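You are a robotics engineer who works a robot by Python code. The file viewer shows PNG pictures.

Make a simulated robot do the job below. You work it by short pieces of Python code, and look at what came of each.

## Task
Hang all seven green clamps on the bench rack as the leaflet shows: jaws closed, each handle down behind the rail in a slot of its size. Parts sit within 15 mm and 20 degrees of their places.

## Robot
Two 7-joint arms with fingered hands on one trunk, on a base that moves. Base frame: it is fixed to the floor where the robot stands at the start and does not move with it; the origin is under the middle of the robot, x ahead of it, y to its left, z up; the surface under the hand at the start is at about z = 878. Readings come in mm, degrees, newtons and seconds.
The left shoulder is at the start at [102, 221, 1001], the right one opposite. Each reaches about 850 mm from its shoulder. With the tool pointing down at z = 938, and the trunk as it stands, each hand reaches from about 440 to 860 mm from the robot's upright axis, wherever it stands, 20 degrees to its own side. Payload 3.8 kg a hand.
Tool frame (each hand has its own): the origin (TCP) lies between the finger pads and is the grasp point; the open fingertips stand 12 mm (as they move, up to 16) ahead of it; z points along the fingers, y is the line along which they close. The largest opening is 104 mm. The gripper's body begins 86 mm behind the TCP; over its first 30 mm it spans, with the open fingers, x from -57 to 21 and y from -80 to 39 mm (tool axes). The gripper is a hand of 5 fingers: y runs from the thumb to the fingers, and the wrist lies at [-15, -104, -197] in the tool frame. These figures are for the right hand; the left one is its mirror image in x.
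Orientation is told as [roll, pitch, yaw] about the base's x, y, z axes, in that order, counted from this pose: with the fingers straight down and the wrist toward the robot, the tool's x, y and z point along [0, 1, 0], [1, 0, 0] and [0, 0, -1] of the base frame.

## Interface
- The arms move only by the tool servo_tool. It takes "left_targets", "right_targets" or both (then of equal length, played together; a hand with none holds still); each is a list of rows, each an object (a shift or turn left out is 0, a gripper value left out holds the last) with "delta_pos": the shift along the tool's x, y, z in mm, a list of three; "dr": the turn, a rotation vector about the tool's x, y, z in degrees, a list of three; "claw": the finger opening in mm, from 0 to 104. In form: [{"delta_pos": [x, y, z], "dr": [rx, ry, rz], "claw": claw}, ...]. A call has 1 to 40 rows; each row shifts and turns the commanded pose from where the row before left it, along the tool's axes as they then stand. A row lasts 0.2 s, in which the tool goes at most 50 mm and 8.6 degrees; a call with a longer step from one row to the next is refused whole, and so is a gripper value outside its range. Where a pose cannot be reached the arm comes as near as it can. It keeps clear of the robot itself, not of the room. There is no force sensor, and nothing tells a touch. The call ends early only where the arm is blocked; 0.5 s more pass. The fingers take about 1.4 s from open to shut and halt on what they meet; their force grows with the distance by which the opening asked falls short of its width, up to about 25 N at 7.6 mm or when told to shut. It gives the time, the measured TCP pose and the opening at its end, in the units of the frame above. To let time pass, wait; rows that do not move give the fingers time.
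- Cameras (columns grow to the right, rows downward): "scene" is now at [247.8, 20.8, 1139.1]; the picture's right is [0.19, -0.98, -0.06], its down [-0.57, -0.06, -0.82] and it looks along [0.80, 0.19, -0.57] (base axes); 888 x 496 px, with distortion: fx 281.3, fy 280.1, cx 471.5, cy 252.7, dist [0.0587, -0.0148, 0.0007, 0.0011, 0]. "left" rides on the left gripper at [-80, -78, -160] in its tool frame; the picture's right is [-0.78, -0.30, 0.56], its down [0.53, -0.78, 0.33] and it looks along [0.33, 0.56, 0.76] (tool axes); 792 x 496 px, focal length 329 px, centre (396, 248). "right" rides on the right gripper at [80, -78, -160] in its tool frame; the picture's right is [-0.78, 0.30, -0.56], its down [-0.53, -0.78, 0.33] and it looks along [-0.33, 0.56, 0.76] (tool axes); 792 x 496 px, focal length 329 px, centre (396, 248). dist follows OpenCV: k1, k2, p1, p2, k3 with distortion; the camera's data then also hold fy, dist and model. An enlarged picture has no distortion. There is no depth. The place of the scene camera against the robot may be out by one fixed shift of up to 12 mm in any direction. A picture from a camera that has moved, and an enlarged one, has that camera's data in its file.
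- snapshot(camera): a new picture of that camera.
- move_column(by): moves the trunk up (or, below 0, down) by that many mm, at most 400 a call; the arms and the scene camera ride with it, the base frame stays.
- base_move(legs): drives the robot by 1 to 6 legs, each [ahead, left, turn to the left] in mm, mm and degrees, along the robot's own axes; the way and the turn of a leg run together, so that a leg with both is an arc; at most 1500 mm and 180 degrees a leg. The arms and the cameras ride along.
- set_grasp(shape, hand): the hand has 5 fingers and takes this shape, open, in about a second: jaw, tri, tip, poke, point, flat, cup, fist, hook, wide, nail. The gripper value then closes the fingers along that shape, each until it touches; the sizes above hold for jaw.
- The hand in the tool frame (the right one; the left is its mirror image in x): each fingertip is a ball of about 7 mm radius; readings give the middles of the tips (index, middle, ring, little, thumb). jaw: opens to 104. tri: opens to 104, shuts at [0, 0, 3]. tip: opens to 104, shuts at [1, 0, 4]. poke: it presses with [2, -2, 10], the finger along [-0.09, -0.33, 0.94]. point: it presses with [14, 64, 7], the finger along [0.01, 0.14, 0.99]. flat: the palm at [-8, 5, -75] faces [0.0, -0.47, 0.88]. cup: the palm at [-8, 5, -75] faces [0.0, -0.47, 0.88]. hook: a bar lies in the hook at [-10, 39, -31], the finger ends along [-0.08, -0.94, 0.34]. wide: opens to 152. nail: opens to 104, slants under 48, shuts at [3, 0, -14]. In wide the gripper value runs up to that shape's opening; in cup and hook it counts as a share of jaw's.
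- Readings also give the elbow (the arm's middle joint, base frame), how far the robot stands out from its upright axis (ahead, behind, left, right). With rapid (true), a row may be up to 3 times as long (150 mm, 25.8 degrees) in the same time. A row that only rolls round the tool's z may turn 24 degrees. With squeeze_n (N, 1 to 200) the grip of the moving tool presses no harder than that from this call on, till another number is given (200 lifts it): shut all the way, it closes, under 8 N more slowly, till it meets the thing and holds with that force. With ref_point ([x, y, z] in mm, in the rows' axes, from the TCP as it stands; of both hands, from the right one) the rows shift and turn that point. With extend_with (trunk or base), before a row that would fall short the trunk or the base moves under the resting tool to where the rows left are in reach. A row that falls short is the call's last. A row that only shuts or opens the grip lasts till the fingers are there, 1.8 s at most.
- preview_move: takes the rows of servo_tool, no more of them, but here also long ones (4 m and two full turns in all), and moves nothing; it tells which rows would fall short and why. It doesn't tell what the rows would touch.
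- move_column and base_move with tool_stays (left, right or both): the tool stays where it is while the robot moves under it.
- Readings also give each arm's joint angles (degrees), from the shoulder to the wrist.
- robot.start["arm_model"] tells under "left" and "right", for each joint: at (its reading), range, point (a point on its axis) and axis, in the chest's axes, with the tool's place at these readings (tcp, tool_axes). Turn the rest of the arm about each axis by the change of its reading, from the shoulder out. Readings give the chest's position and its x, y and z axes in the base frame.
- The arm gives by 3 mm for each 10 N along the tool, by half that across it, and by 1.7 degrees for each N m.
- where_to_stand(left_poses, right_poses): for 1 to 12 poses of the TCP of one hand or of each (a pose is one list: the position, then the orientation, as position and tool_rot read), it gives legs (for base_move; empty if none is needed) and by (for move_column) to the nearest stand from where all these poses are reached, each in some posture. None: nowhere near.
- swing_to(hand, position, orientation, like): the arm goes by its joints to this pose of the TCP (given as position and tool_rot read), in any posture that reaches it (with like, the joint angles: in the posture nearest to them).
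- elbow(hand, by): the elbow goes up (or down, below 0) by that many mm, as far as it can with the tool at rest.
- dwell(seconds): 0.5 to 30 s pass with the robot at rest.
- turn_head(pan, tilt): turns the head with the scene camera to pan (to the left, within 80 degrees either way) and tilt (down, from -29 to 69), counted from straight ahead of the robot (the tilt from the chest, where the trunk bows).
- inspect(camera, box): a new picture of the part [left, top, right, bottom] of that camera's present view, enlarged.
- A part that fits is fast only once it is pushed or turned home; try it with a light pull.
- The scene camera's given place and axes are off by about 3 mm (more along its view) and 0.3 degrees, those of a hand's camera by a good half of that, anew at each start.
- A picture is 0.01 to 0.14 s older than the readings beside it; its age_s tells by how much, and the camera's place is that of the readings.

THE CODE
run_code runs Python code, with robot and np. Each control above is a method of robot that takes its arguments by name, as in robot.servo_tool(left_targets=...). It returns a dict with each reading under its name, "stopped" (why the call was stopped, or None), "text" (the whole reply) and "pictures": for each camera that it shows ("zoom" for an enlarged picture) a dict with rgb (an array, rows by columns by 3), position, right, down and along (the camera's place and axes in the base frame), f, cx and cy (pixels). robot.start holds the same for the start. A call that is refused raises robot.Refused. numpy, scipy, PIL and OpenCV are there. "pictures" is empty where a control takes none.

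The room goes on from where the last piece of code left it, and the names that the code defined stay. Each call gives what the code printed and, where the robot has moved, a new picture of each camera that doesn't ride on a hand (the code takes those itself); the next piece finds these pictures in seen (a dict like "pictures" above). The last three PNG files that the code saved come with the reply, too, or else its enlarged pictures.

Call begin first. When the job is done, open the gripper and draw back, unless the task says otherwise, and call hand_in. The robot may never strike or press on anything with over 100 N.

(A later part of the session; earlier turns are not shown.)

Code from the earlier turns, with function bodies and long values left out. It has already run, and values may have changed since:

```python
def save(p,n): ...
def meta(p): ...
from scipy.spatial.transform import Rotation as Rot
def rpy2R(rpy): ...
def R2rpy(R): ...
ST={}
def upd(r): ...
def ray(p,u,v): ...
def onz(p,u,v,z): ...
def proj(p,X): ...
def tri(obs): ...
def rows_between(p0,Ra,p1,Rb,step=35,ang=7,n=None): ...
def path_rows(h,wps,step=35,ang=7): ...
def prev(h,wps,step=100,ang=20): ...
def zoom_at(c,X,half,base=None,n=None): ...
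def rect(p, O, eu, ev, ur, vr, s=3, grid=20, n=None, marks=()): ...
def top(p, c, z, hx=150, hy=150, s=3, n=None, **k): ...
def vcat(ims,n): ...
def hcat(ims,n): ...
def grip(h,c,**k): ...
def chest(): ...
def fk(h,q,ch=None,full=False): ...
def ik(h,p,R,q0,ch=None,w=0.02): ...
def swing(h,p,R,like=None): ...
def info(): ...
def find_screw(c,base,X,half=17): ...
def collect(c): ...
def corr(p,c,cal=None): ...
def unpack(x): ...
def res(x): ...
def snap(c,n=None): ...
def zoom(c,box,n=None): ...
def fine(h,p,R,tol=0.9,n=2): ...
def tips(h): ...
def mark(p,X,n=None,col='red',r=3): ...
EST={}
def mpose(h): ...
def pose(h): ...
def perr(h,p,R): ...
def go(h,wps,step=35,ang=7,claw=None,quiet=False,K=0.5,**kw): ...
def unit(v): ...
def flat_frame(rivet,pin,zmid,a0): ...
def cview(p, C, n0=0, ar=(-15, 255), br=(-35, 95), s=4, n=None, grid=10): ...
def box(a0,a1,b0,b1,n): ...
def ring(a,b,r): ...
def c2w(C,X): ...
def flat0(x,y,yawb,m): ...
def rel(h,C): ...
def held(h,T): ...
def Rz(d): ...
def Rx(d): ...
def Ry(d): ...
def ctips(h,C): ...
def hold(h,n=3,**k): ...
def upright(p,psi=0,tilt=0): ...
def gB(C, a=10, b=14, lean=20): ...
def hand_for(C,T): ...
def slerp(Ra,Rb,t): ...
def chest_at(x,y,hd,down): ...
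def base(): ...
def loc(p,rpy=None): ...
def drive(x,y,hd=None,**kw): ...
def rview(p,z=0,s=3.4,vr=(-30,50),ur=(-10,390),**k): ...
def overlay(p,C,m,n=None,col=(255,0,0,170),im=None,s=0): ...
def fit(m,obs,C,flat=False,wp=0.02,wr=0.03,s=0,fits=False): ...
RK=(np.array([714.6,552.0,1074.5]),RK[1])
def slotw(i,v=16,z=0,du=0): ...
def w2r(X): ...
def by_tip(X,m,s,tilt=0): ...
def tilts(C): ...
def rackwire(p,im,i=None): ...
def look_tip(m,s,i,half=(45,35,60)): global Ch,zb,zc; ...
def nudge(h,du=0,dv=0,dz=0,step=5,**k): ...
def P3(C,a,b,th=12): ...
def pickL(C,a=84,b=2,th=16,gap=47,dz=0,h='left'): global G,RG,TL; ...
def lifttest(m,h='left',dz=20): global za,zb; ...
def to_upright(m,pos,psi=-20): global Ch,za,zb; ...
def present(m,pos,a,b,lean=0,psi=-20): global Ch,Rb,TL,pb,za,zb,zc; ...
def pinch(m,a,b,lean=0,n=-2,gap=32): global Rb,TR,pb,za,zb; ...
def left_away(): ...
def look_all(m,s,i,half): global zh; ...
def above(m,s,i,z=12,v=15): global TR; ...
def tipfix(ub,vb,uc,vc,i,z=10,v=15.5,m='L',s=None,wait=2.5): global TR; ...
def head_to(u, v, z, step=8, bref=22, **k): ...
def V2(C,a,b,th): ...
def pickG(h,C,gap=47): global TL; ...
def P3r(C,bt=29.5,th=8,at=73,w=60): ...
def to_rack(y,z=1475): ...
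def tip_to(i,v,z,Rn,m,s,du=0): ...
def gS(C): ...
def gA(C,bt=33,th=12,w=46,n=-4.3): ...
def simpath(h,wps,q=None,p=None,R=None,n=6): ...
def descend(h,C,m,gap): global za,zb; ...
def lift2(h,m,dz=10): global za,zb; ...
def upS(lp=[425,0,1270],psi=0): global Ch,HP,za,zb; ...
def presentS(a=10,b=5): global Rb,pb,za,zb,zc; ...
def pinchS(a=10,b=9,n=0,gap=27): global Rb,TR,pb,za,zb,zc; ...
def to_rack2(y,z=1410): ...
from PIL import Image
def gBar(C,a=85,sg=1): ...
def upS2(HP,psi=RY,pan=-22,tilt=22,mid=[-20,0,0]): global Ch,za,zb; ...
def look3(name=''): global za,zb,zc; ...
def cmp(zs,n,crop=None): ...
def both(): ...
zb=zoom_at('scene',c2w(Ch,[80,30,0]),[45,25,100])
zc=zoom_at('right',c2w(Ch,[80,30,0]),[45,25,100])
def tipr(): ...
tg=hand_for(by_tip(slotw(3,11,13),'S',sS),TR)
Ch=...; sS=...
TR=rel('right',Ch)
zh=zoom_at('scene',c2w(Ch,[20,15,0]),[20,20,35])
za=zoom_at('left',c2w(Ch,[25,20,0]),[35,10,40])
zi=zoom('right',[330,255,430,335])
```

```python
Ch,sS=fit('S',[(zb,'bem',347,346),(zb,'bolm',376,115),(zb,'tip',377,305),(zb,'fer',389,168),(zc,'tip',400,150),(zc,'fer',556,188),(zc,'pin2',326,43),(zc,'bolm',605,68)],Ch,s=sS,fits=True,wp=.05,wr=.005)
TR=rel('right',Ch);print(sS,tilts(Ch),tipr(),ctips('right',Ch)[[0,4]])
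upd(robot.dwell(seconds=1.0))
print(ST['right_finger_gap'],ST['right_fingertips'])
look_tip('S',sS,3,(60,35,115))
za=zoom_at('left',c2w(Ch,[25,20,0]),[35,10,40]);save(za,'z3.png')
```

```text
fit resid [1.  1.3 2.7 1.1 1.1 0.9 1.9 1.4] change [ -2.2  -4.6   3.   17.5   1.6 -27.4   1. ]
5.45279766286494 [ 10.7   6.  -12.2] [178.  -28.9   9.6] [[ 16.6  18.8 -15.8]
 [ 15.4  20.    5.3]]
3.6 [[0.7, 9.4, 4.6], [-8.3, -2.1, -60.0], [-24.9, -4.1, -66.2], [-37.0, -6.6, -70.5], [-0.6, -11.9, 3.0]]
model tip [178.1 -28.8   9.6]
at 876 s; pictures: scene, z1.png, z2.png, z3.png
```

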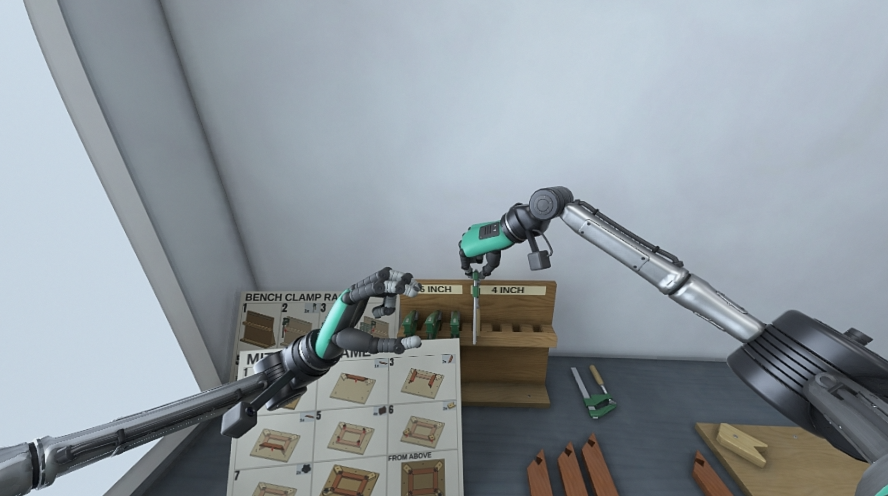

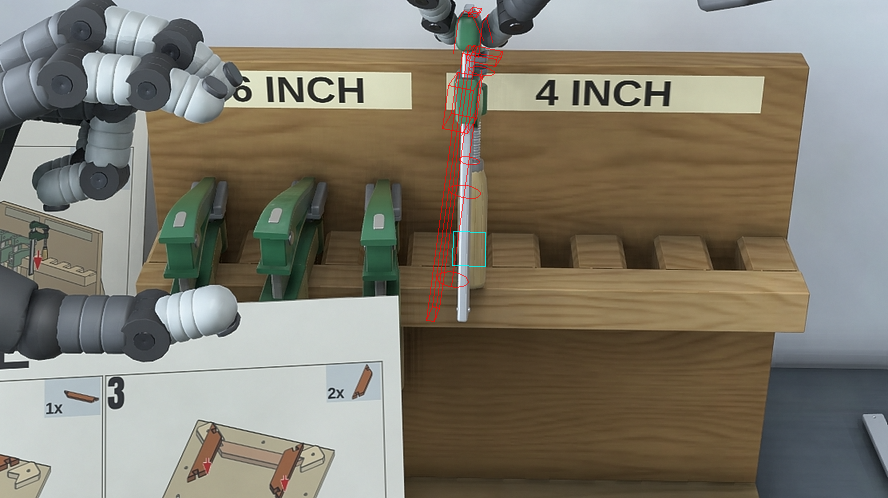

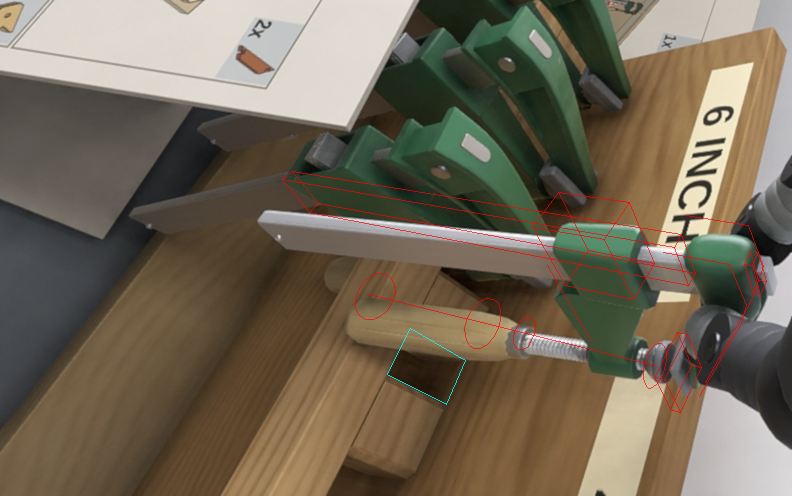

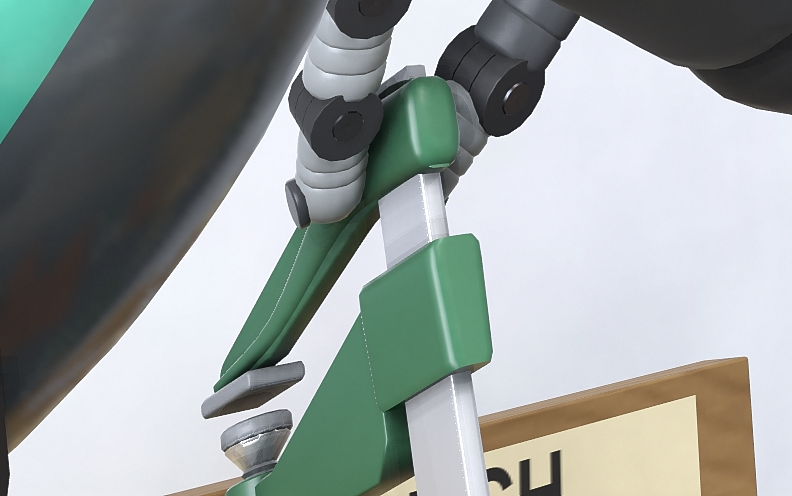

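```python
zs=[];import time
for k in range(5):
    zs.append(zoom_at('scene',c2w(Ch,[80,30,0]),[30,20,100]))
    if k<4: hold('right',1);print(ST['right_finger_gap'],ST['right_fingertips'][0],ST['right_fingertips'][4])
cmp(zs,'z3.png',(330,0,560,496))
```

```text
3.6 [0.7, 9.4, 4.6] [-0.6, -11.9, 3.0]
3.6 [0.7, 9.4, 4.6] [-0.6, -11.9, 3.0]
3.6 [0.7, 9.4, 4.6] [-0.6, -11.9, 3.0]
3.6 [0.7, 9.4, 4.6] [-0.6, -11.9, 3.0]
at 877 s; pictures: scene, z3.png
```

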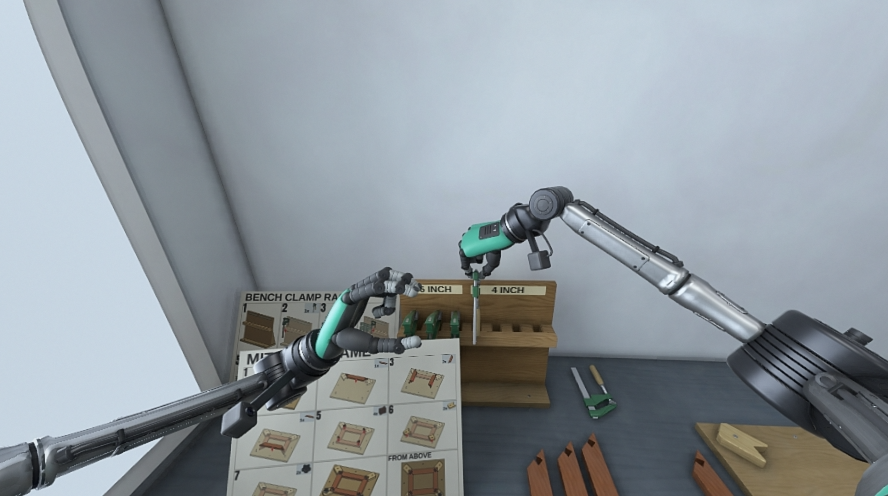

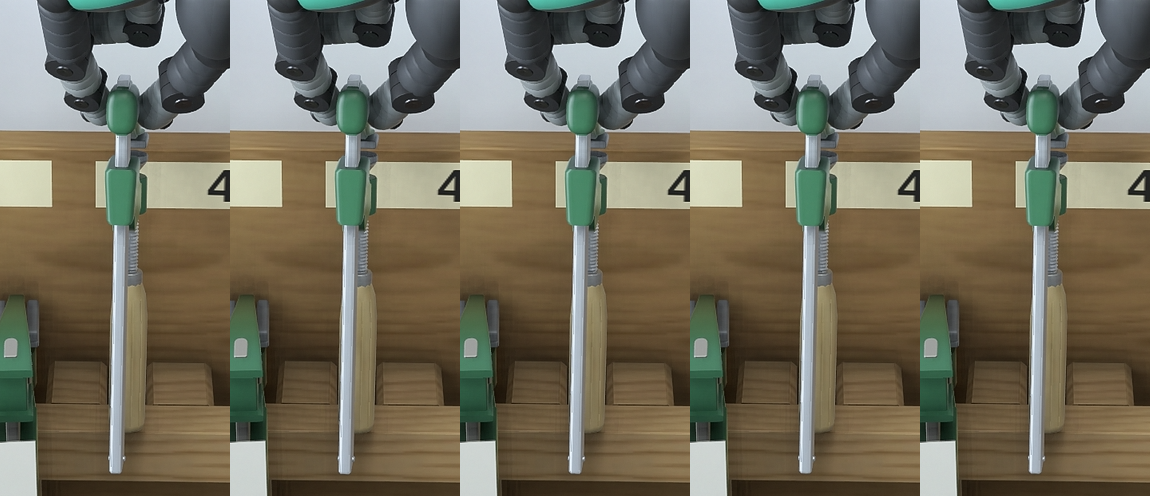

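```python
Ch,sS=fit('S',[(zb,'top',470,9),(zb,'bem',463,320),(zb,'bolm',467,123),(zb,'tip',472,283),(zb,'fer',475,166),(zc,'tip',363,324),(zc,'fer',520,342),(zc,'pin2',279,237),(zc,'bolm',557,238),(zc,'top',768,276)],Ch,s=sS,fits=True,wp=.05,wr=.005)
TR=rel('right',Ch);print(sS,tilts(Ch),tipr(),ctips('right',Ch)[[0,4]])
p,R=pose('right');ax=RK[1]@np.array([0,1,0.])
Rn=Rot.from_rotvec(np.radians(-9)*ax).as_matrix()@R
tg=tip_to(3,-6,13,Rn,'S',sS);print(tg[0],R2rpy(Rn),p)
go('right',[tg],step=3,ang=0.7)
upd(robot.dwell(seconds=2))
print(ST['right_finger_gap'],ST['right_fingertips'])
look_tip('S',sS,3,(60,35,115))
```

```text
fit resid [0.8 1.3 1.6 0.8 1.2 0.9 0.8 1.9 1.2 1.1] change [ 3.   1.8 -0.6 -4.6 -0.3  7.  -0.3]
5.164992889821408 [  4.3   0.7 -12.1] [188.3 -26.3   8.9] [[ 15.1  17.2 -13.7]
 [ 14.8  18.4   7.7]]
[ 686.8  366.8 1247.6] [-37.   -5.9  92.3] [ 691.9  365.7 1246.8]
right at [ 685.   366.1 1247.2] [-37.1  -6.   92.3] err [-1.8 -0.7 -0.4] [ 0.1 -0.1 -0. ] gap 3.6 q [ 58.8  58.2 -42.3 102.2  72.8 -57.4 -41.5]
3.6 [[0.7, 9.4, 4.6], [-8.3, -2.1, -60.0], [-24.9, -4.1, -66.2], [-37.0, -6.6, -70.5], [-0.6, -11.9, 3.0]]
model tip [187.8  -7.6  12.6]
at 883 s; pictures: scene, z1.png, z2.png
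```

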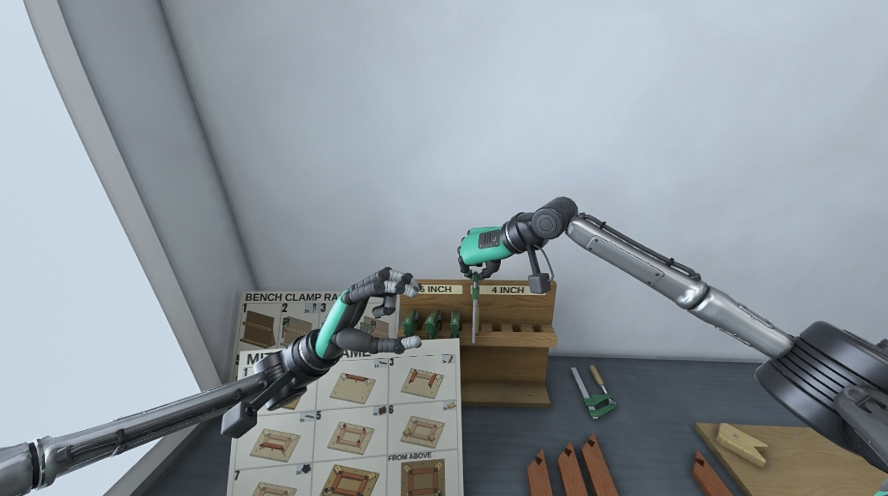

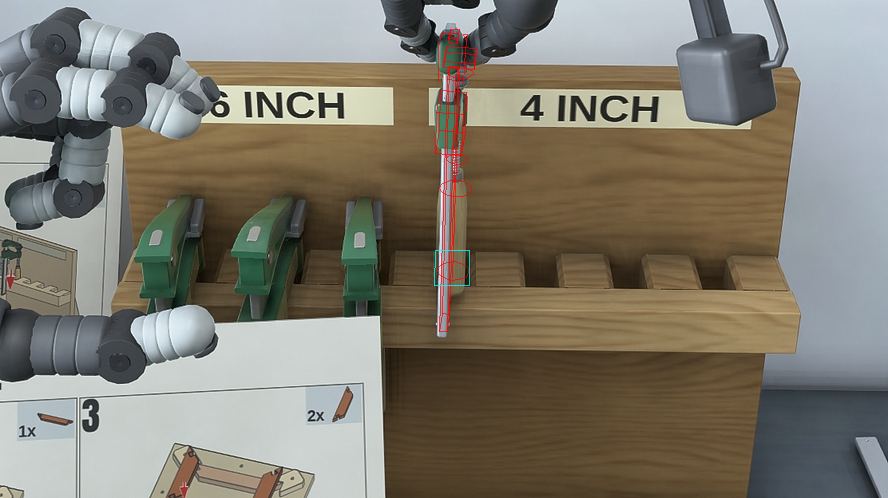

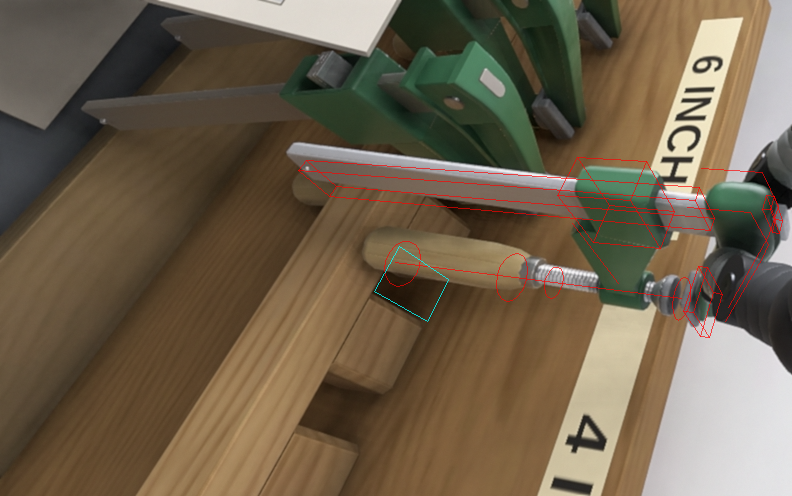

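```python
Ch,sS=fit('S',[(zb,'top',451,26),(zb,'bem',442,336),(zb,'bolm',446,148),(zb,'tip',451,288),(zb,'fer',456,175),(zc,'tip',379,249),(zc,'fer',533,273),(zc,'pin2',306,169),(zc,'bolm',577,180),(zc,'top',780,217)],Ch,s=sS,fits=True,wp=.05,wr=.005)
TR=rel('right',Ch);print(sS,tilts(Ch),tipr(),ctips('right',Ch)[[0,4]])
print('boss',w2r(c2w(Ch,[55+sS,64,0])),'pad',w2r(c2w(Ch,[37,66,0])),'bar end',w2r(c2w(Ch,[159,0,0])))
X,e=tri([(zb,451,288),(zc,379,249)]);print(w2r(X),e)
```

```text
fit resid [2.9 1.5 1.9 0.7 0.7 0.4 0.2 1.2 3.  0.1] change [1.7 0.4 0.3 0.1 3.3 0.2 0.6]
5.783000818296584 [ 4.1  1.2 -6.3] [186.6 -15.9   9.8] [[ 14.5  17.3 -14. ]
 [ 14.1  18.5   7.4]]
boss [189.8   3.  118.4] pad [190.6   7.6 141.8] bar end [182.9 -71.2  27.8]
[186.8 -17.6  11.8] [0.1, 0.1]
at 883 s; pictures: none, as the robot has not moved
```

```python
nudge('right',0.7,27,-4,step=2.5)
upd(robot.dwell(seconds=1))
print(ST['right_finger_gap'],ST['right_fingertips'])
look_tip('S',sS,3,(40,30,70))
```

```text
right at [ 712.8  366.7 1243.2] [-37.2  -6.   92.4] err [-0.1 -0.7 -0.2] [ 0.  -0.1  0.1] gap 5.7 q [ 60.3  55.1 -42.6  95.4  74.1 -57.4 -46.7]
5.7 [[0.8, 8.8, 4.4], [-8.3, -2.1, -60.0], [-24.9, -4.1, -66.2], [-37.0, -6.6, -70.5], [-0.6, -11.9, 3.0]]
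model tip [187.8  11.6   5.9]
at 886 s; pictures: scene, z1.png, z2.png
```

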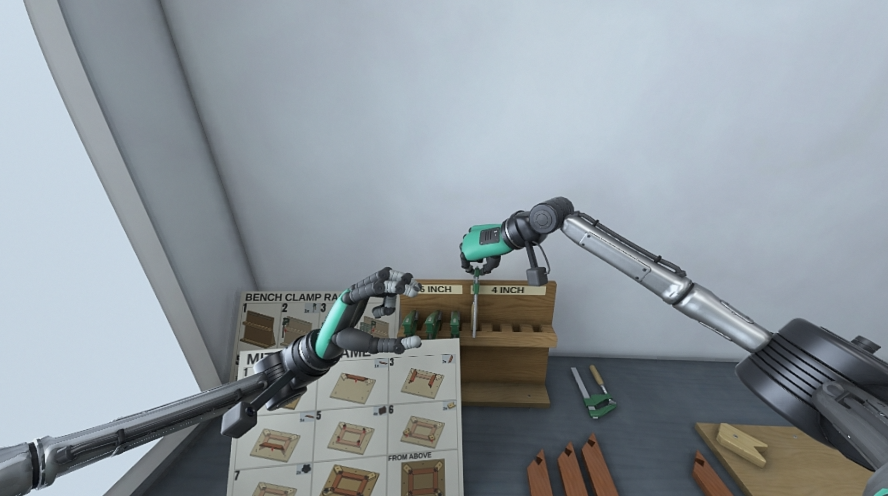

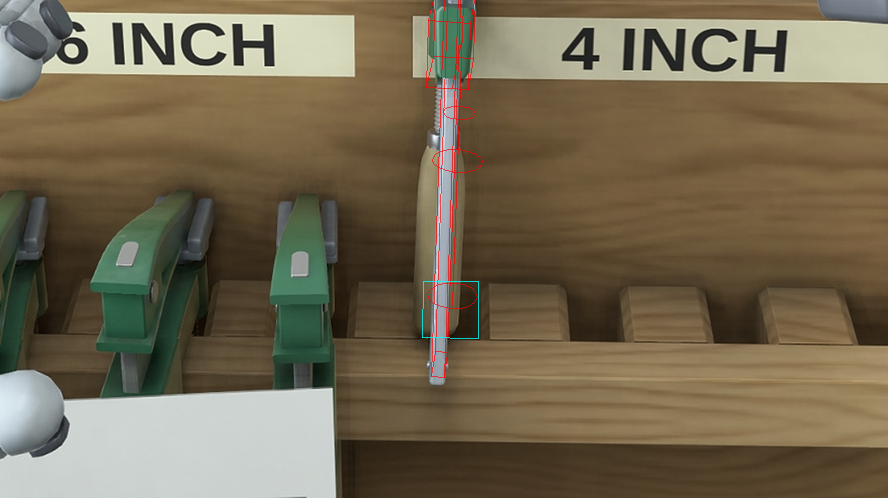

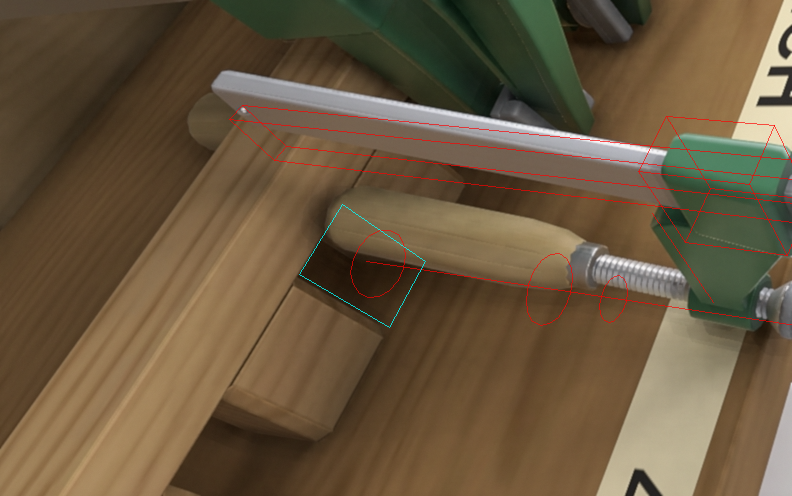

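```python
X,e=tri([(zb,437,328),(zc,352,221)]);print(w2r(X),e)
Ch,sS=fit('S',[(zb,'bem',437,383),(zb,'bolm',451,78),(zb,'tip',437,328),(zb,'fer',439,141),(zc,'tip',352,221),(zc,'fer',586,265),(zc,'pin2',242,111),(zc,'bolm',665,150)],Ch,s=sS,fits=True,wp=.08,wr=.005)
TR=rel('right',Ch);print(sS,tilts(Ch),tipr(),ctips('right',Ch)[[0,4]])
print('boss',w2r(c2w(Ch,[55+sS,64,0])),'pad',w2r(c2w(Ch,[37,66,0])),'bar end',w2r(c2w(Ch,[159,0,0])))
zh=zoom_at('right',c2w(Ch,[50,55,0]),[25,20,35]);overlay(zh,Ch,'S','z1.png',s=sS)
za=zoom_at('left',c2w(Ch,[50,45,0]),[35,10,45]);overlay(za,Ch,'S','z2.png',s=sS)
```

```text
[182.    1.1   4.2] [0.9, 0.9]
fit resid [2.2 1.1 1.7 1.3 0.4 0.4 2.  1.7] change [-1.5 -1.7  0.   1.7  2.2  4.8  2.2]
7.98770788316098 [-0.7  2.7 -8.5] [181.    2.9   2.7] [[ 14.1  19.8 -13.4]
 [ 13.4  19.4   7.4]]
boss [185.9  26.1 110.3] pad [187.   31.9 135.7] bar end [182.5 -51.4  24.9]
at 886 s; pictures: z1.png, z2.png
```

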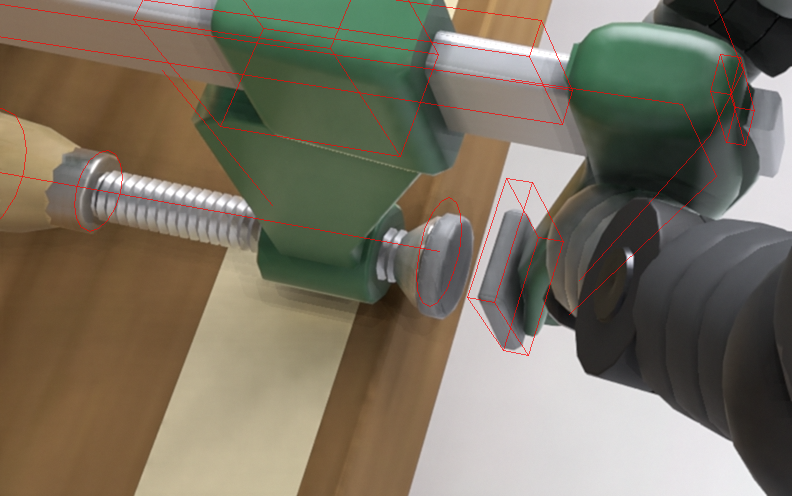

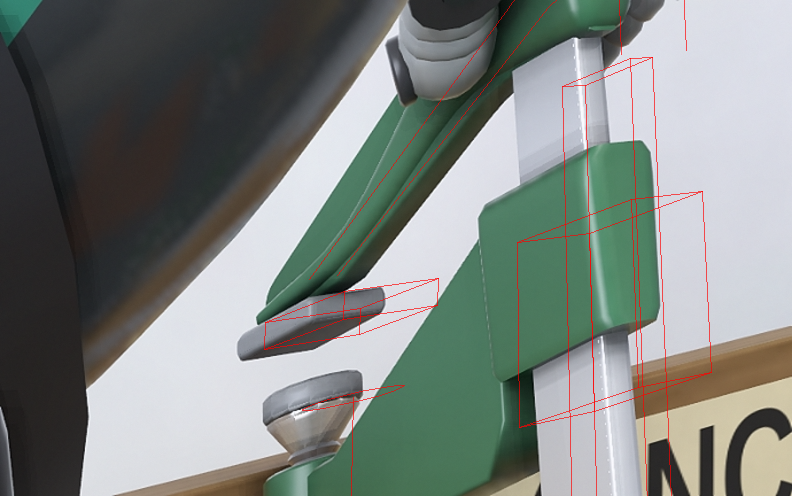

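```python
nudge('right',0,-14,6,step=3,quiet=True)
hold('right',3,squeeze_n=10.5)
p,R=pose('right')
Rn=Rot.from_rotvec(np.radians(-7.5)*ax).as_matrix()@R
go('right',[(p+RK[1]@np.array([-10,0,4]),Rn)],step=3,ang=0.7)
upd(robot.dwell(seconds=1.5))
print(ST['right_finger_gap'],ST['right_fingertips'])
look_tip('S',sS,3,(60,35,115))
z2=zoom_at('scene',c2w(Ch,[80,30,0]),[30,20,100]);hold('right',1);z3=zoom_at('scene',c2w(Ch,[80,30,0]),[30,20,100])
cmp([z2,z3],'z3.png',(330,0,560,496))
```

```text
right at [ 688.4  364.1 1252.3] [-44.5  -6.   93.1] err [ 0.3 -1.5 -0.2] [-0.1  0.2  0. ] gap 4.6 q [ 56.2  60.5 -41.8 106.6  66.9 -52.4 -40.8]
4.6 [[1.4, 9.5, 4.6], [-8.3, -2.1, -60.0], [-24.9, -4.1, -66.2], [-37.0, -6.6, -70.5], [0.8, -11.3, 2.8]]
model tip [182.3  -1.   14.8]
at 893 s; pictures: scene, z1.png, z2.png, z3.png
```

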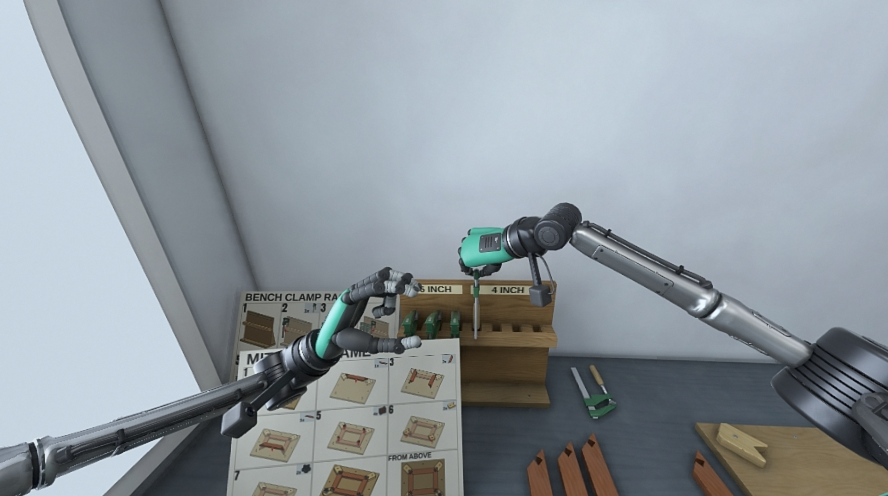

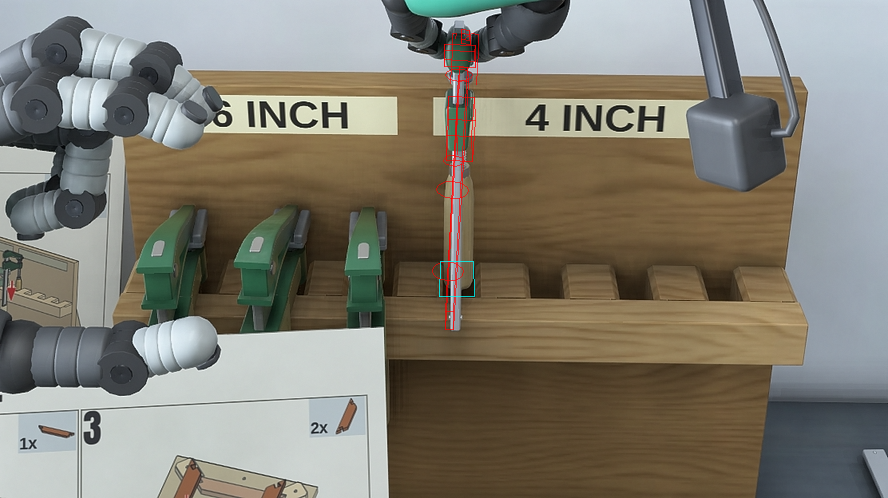

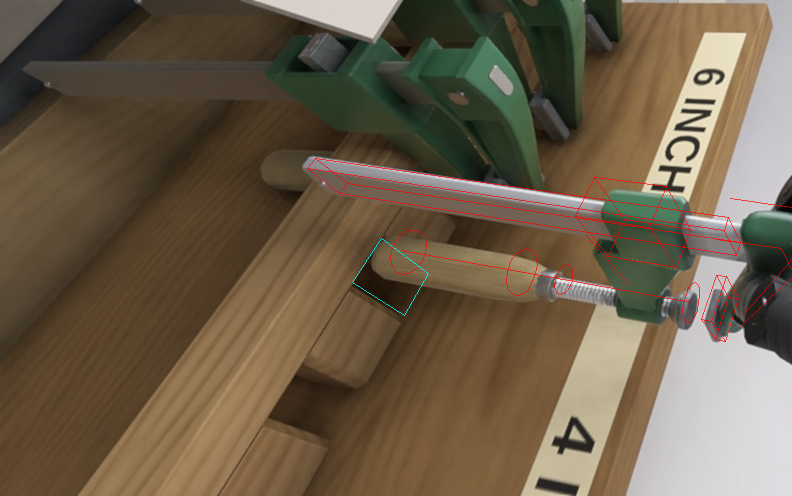

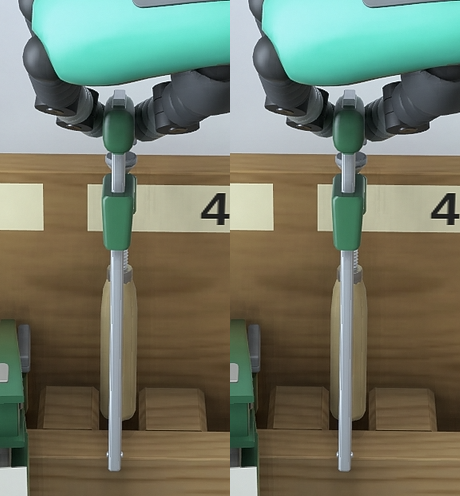

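```python
X,e=tri([(zb,458,284),(zc,388,258)]);print(w2r(X),e)
Ch,sS=fit('S',[(zb,'top',459,23),(zb,'bem',456,330),(zb,'bolm',458,150),(zb,'tip',458,284),(zb,'fer',459,167),(zc,'tip',388,258),(zc,'fer',546,286),(zc,'pin2',323,184),(zc,'bolm',604,204)],Ch,s=sS,fits=True,wp=.05,wr=.005)
TR=rel('right',Ch);print(sS,tilts(Ch),tipr(),ctips('right',Ch)[[0,4]])
r=w2r(X)
nudge('right',187.35-r[0],11.5-r[1],5-r[2],step=2)
upd(robot.dwell(seconds=1))
look_tip('S',sS,3,(40,30,70))
```

```text
[187.6  -4.4  12.8] [0.8, 0.8]
fit resid [4.2 1.6 3.  1.2 1.4 0.4 0.7 1.6 3.2] change [ 4.   2.4 -0.4 -2.   2.3 -1.9 -0.8]
7.148658087668475 [ 1.   0.6 -3.8] [187.6  -4.   13. ] [[ 13.   15.2 -13.1]
 [ 13.4  14.6   7.7]]
right at [ 705.5  367.  1244.3] [-44.3  -5.9  93.1] err [ 1.4  0.9 -0.3] [-0.2  0.3  0. ] gap 4.6 q [ 56.6  58.3 -42.4 102.4  67.4 -51.5 -44. ]
model tip [185.8  13.2   5.3]
at 896 s; pictures: scene, z1.png, z2.png
```

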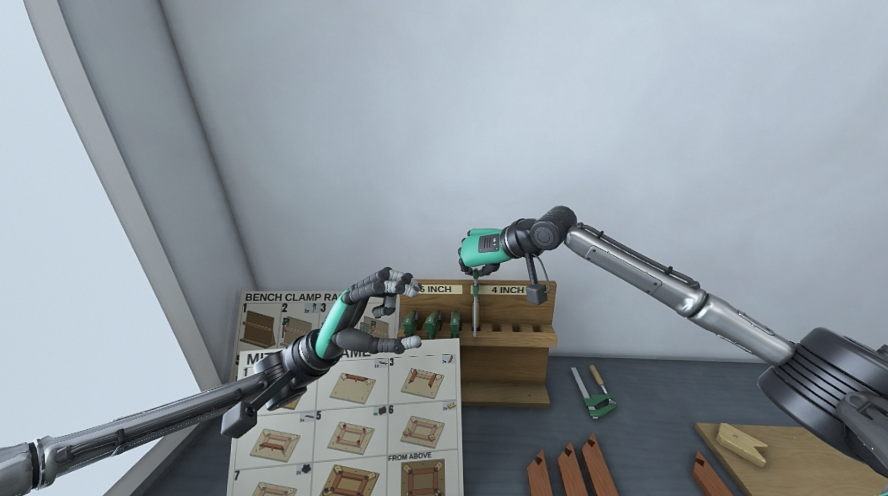

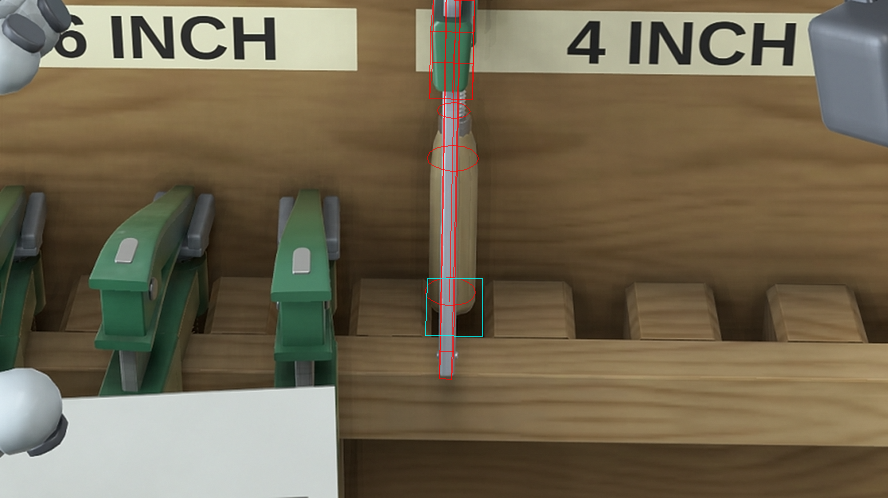

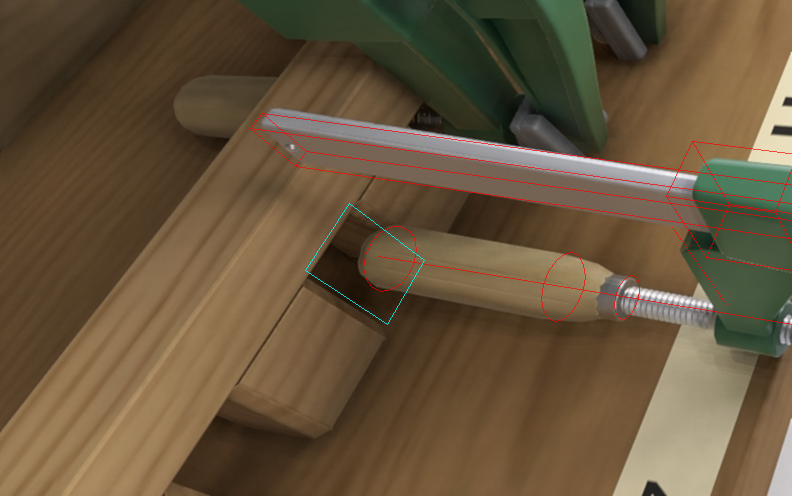

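```python
def down(steps,lim=3.5):
    for du,dv,dz in steps:
        p,R=pose('right');t=p+RK[1]@np.array([dv,-du,dz])
        go('right',[(t,R)],step=3.5,quiet=True);e=perr('right',t,R)[0]
        print('tip',tipr(),'err',e,ST['right_finger_gap'])
        if e[2]>lim: print('held back');return False
    return True
down([(1,0,-3),(0,-1,-7),(0,-2,-8),(0,-4,-10)])
look_tip('S',sS,3,(50,35,100))
```

```text
tip [186.7  12.1   3.3] err [-0.5  0.5  1. ] 4.6
tip [185.   10.6  -3. ] err [-1.3  1.6  1. ] 4.7
tip [186.4   8.   -8.1] err [-1.5 -0.9  3.4] 4.9
tip [185.4   4.7 -14.9] err [-1.2 -0.1  4.6] 5.5
held back
model tip [185.4   4.7 -14.9]
at 901 s; pictures: scene, z1.png, z2.png
```

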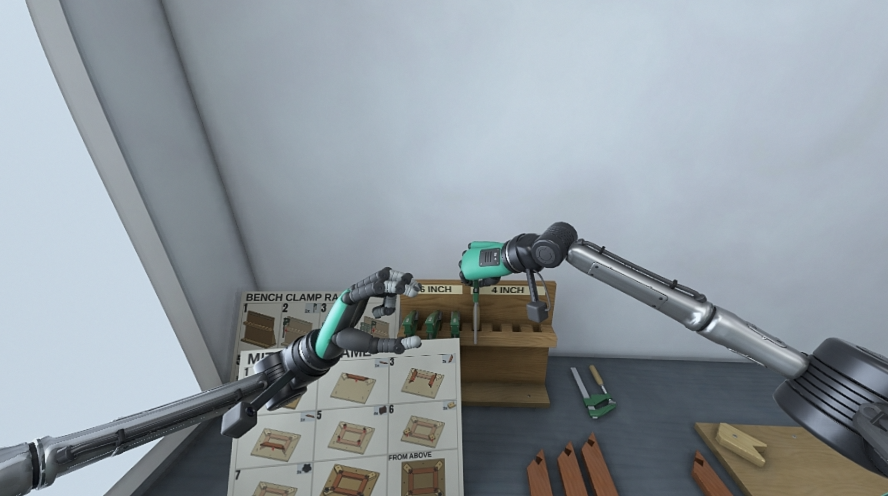

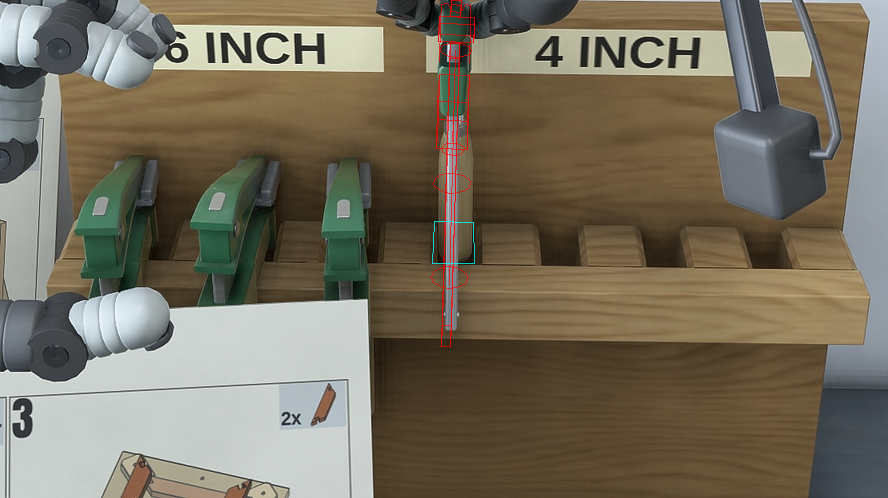

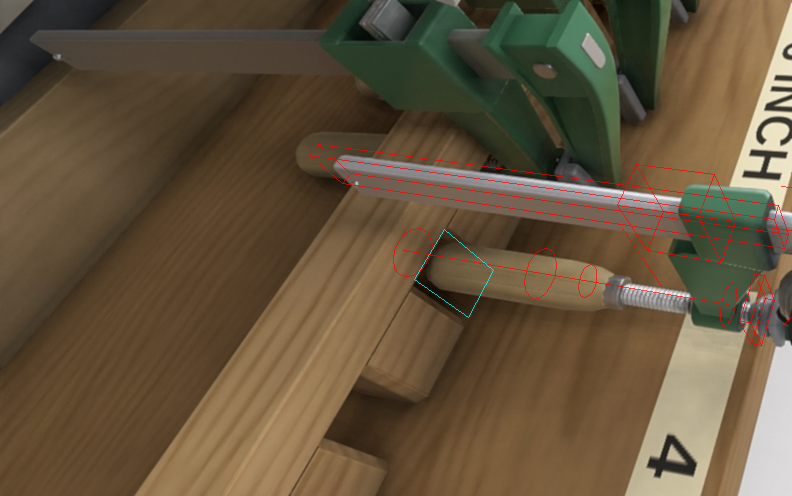

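```python
X,e=tri([(zb,456,256),(zc,443,267)]);print(w2r(X),e,ST['right_fingertips'])
z1=zoom_at('scene',slotw(3,14,0),[20,20,20]);rackwire(z1,Image.fromarray(z1['rgb']),3).save('z1.png')
z2=zoom_at('right',slotw(3,14,0),[20,20,20]);rackwire(z2,Image.fromarray(z2['rgb']),3).save('z2.png')
za=zoom_at('left',c2w(Ch,[30,25,0]),[40,10,45]);save(za,'z3.png')
```

```text
[188.2   8.5  -1.2] [0.8, 0.8] [[1.4, 9.5, 4.6], [-8.3, -2.1, -60.0], [-24.9, -4.1, -66.2], [-37.0, -6.6, -70.5], [1.6, -10.5, 2.8]]
at 901 s; pictures: z1.png, z2.png, z3.png
```

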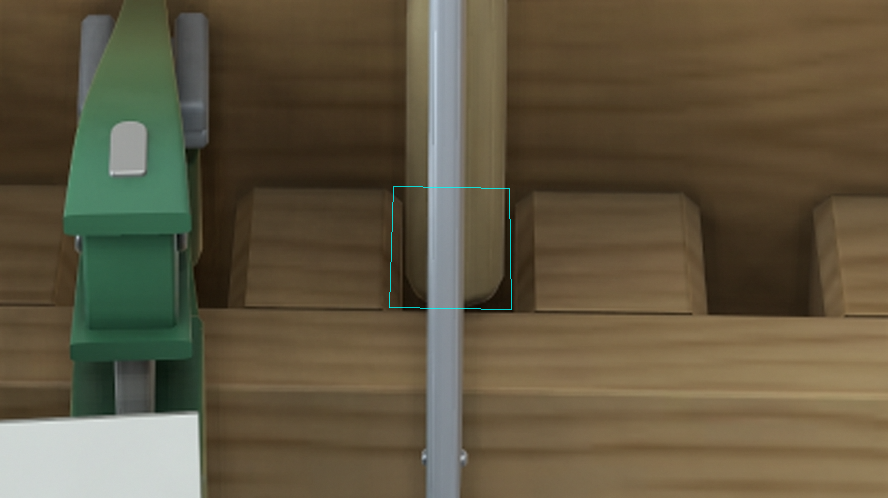

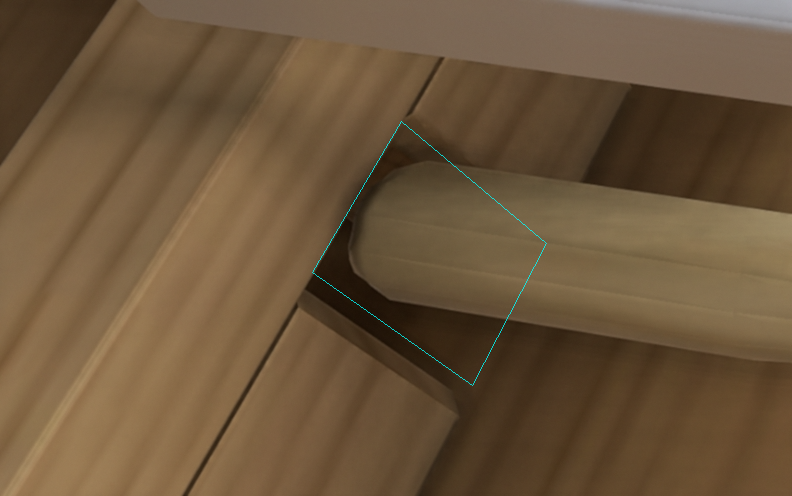

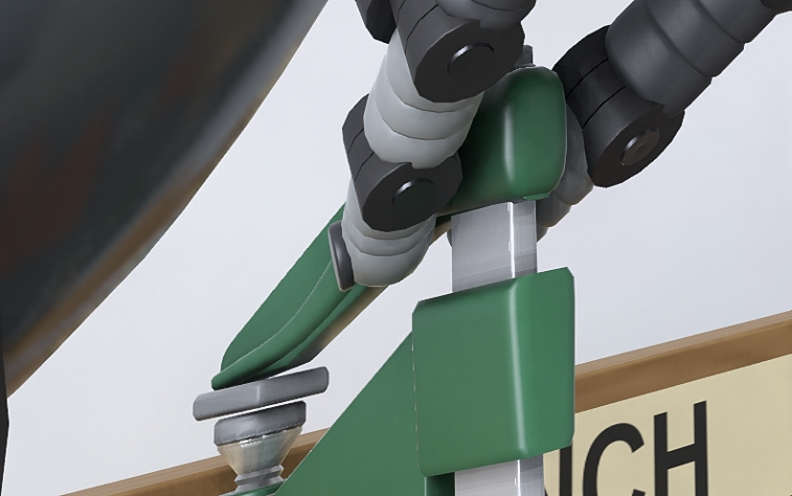

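```python
EST.pop('right',None)
hold('right',2,squeeze_n=12)
nudge('right',0,0,14,step=2.5)
upd(robot.dwell(seconds=1.5))
print(ST['right_finger_gap'],ST['right_fingertips'])
look_tip('S',sS,3,(60,35,125))
z2=zoom_at('scene',c2w(Ch,[80,30,0]),[30,20,100]);hold('right',1);z3=zoom_at('scene',c2w(Ch,[80,30,0]),[30,20,100])
cmp([z2,z3],'z3.png',(330,0,560,496))
```

```text
right at [ 698.8  365.7 1230.1] [-44.8  -5.9  93.1] err [ 3.6  0.2 -7.4] [-0.4  0.2 -0.1] gap 4.4 q [ 53.9  59.8 -42.4 104.7  65.7 -49.5 -42.5]
5.0 [[1.0, 6.9, 3.1], [-8.3, -2.1, -60.0], [-24.9, -4.1, -66.2], [-37.0, -6.6, -70.5], [0.4, -11.8, 2.7]]
model tip [186.6   7.8  -8.9]
at 905 s; pictures: scene, z1.png, z2.png, z3.png
```

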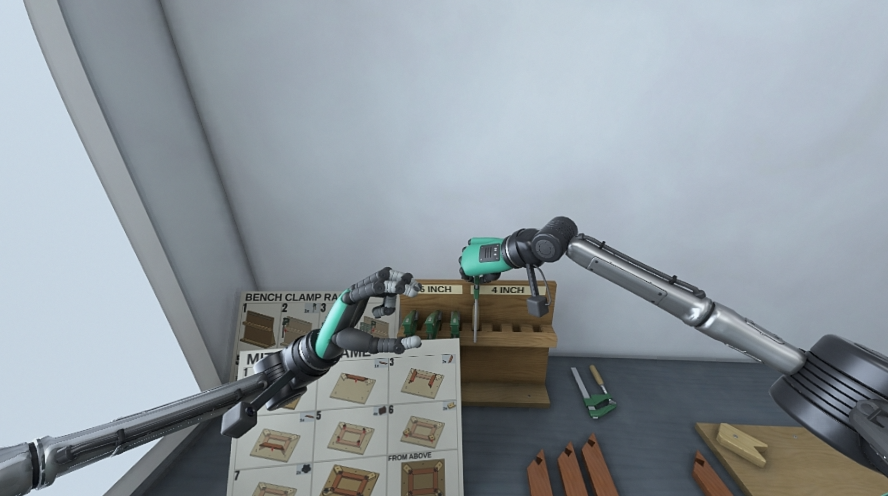

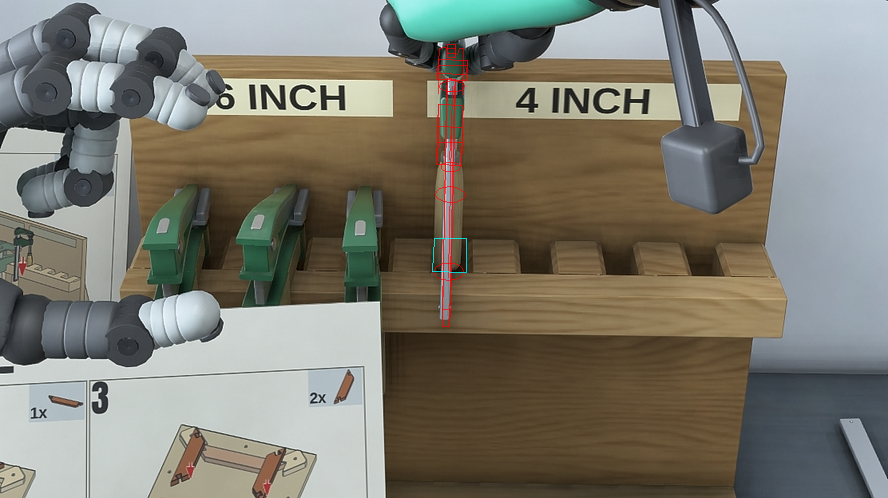

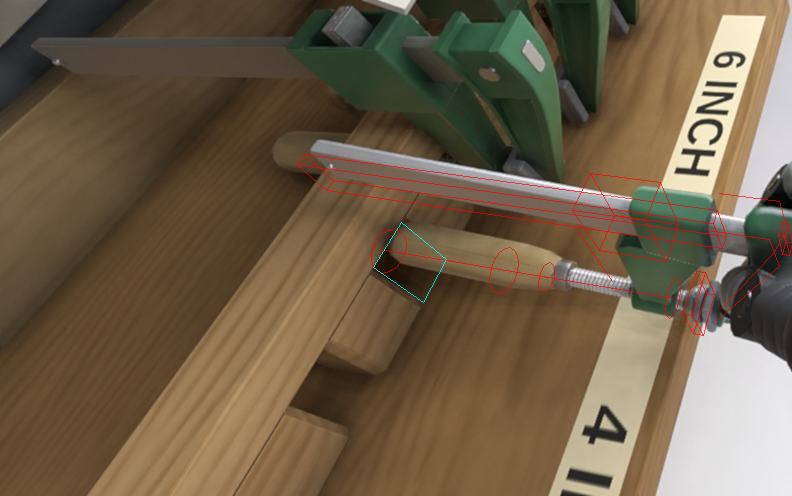

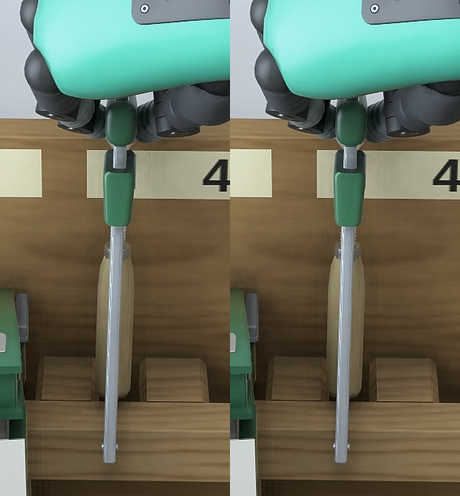

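```python
X,e=tri([(zb,448,263),(zc,405,243)]);print(w2r(X),e)
Ch,sS=fit('S',[(zb,'bem',445,320),(zb,'bolm',451,138),(zb,'tip',448,263),(zb,'fer',450,158),(zc,'tip',405,243),(zc,'fer',566,275),(zc,'pin2',331,166),(zc,'bolm',632,197)],Ch,s=0,fits=True,wp=.02,wr=.005)
TR=rel('right',Ch);print(sS,tilts(Ch),tipr(),ctips('right',Ch)[[0,4]])
print('boss',w2r(c2w(Ch,[55+sS,64,0])),'pad',w2r(c2w(Ch,[37,66,0])),'bar end',w2r(c2w(Ch,[159,0,0])))
print(pose('right')[0],mpose('right')[0])
```

```text
[186.1  -0.7   7.3] [0.3, 0.3]
fit resid [0.5 0.3 1.  1.3 0.8 0.  1.1 0.7] change [-1.1 -2.   9.6  0.9  2.2  0.   1. ]
0.9657362377972564 [ 1.   1.6 -5.4] [185.5   0.6   5.3] [[ 21.3  17.1 -11.2]
 [ 22.   17.5   7.5]]
boss [188.7  17.9 114.1] pad [189.3  21.6 132.8] bar end [184.7 -55.5  17.6]
[ 698.7  365.8 1230. ] [ 698.7  365.8 1230. ]
at 905 s; pictures: none, as the robot has not moved
```

```python
hold('right',2,squeeze_n=13.5)
p,R=pose('right')
Rn=Rot.from_rotvec(np.radians(-4)*ax).as_matrix()@R
tg=tip_to(3,9,8,Rn,'S',sS);print(tg[0]-p)
go('right',[tg],step=2,ang=0.5)
upd(robot.dwell(seconds=1.0))
print(ST['right_finger_gap'],ST['right_fingertips'])
look_tip('S',sS,3,(45,30,90))
z2=zoom_at('scene',c2w(Ch,[80,30,0]),[30,20,100]);hold('right',1);z3=zoom_at('scene',c2w(Ch,[80,30,0]),[30,20,100])
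cmp([z2,z3],'z3.png',(330,0,560,496))
```

```text
[-1.9 -2.   0.3]
right at [ 696.   365.2 1230.5] [-48.5  -5.8  93.6] err [-0.8  1.4  0.1] [-0.1  0.3  0.1] gap 5.1 q [ 51.8  61.5 -42.2 107.6  61.7 -46.2 -41. ]
5.1 [[1.0, 6.9, 3.1], [-8.3, -2.1, -60.0], [-24.9, -4.1, -66.2], [-37.0, -6.6, -70.5], [0.4, -11.8, 2.7]]
model tip [185.9   7.5   7.9]
at 909 s; pictures: scene, z1.png, z2.png, z3.png
```

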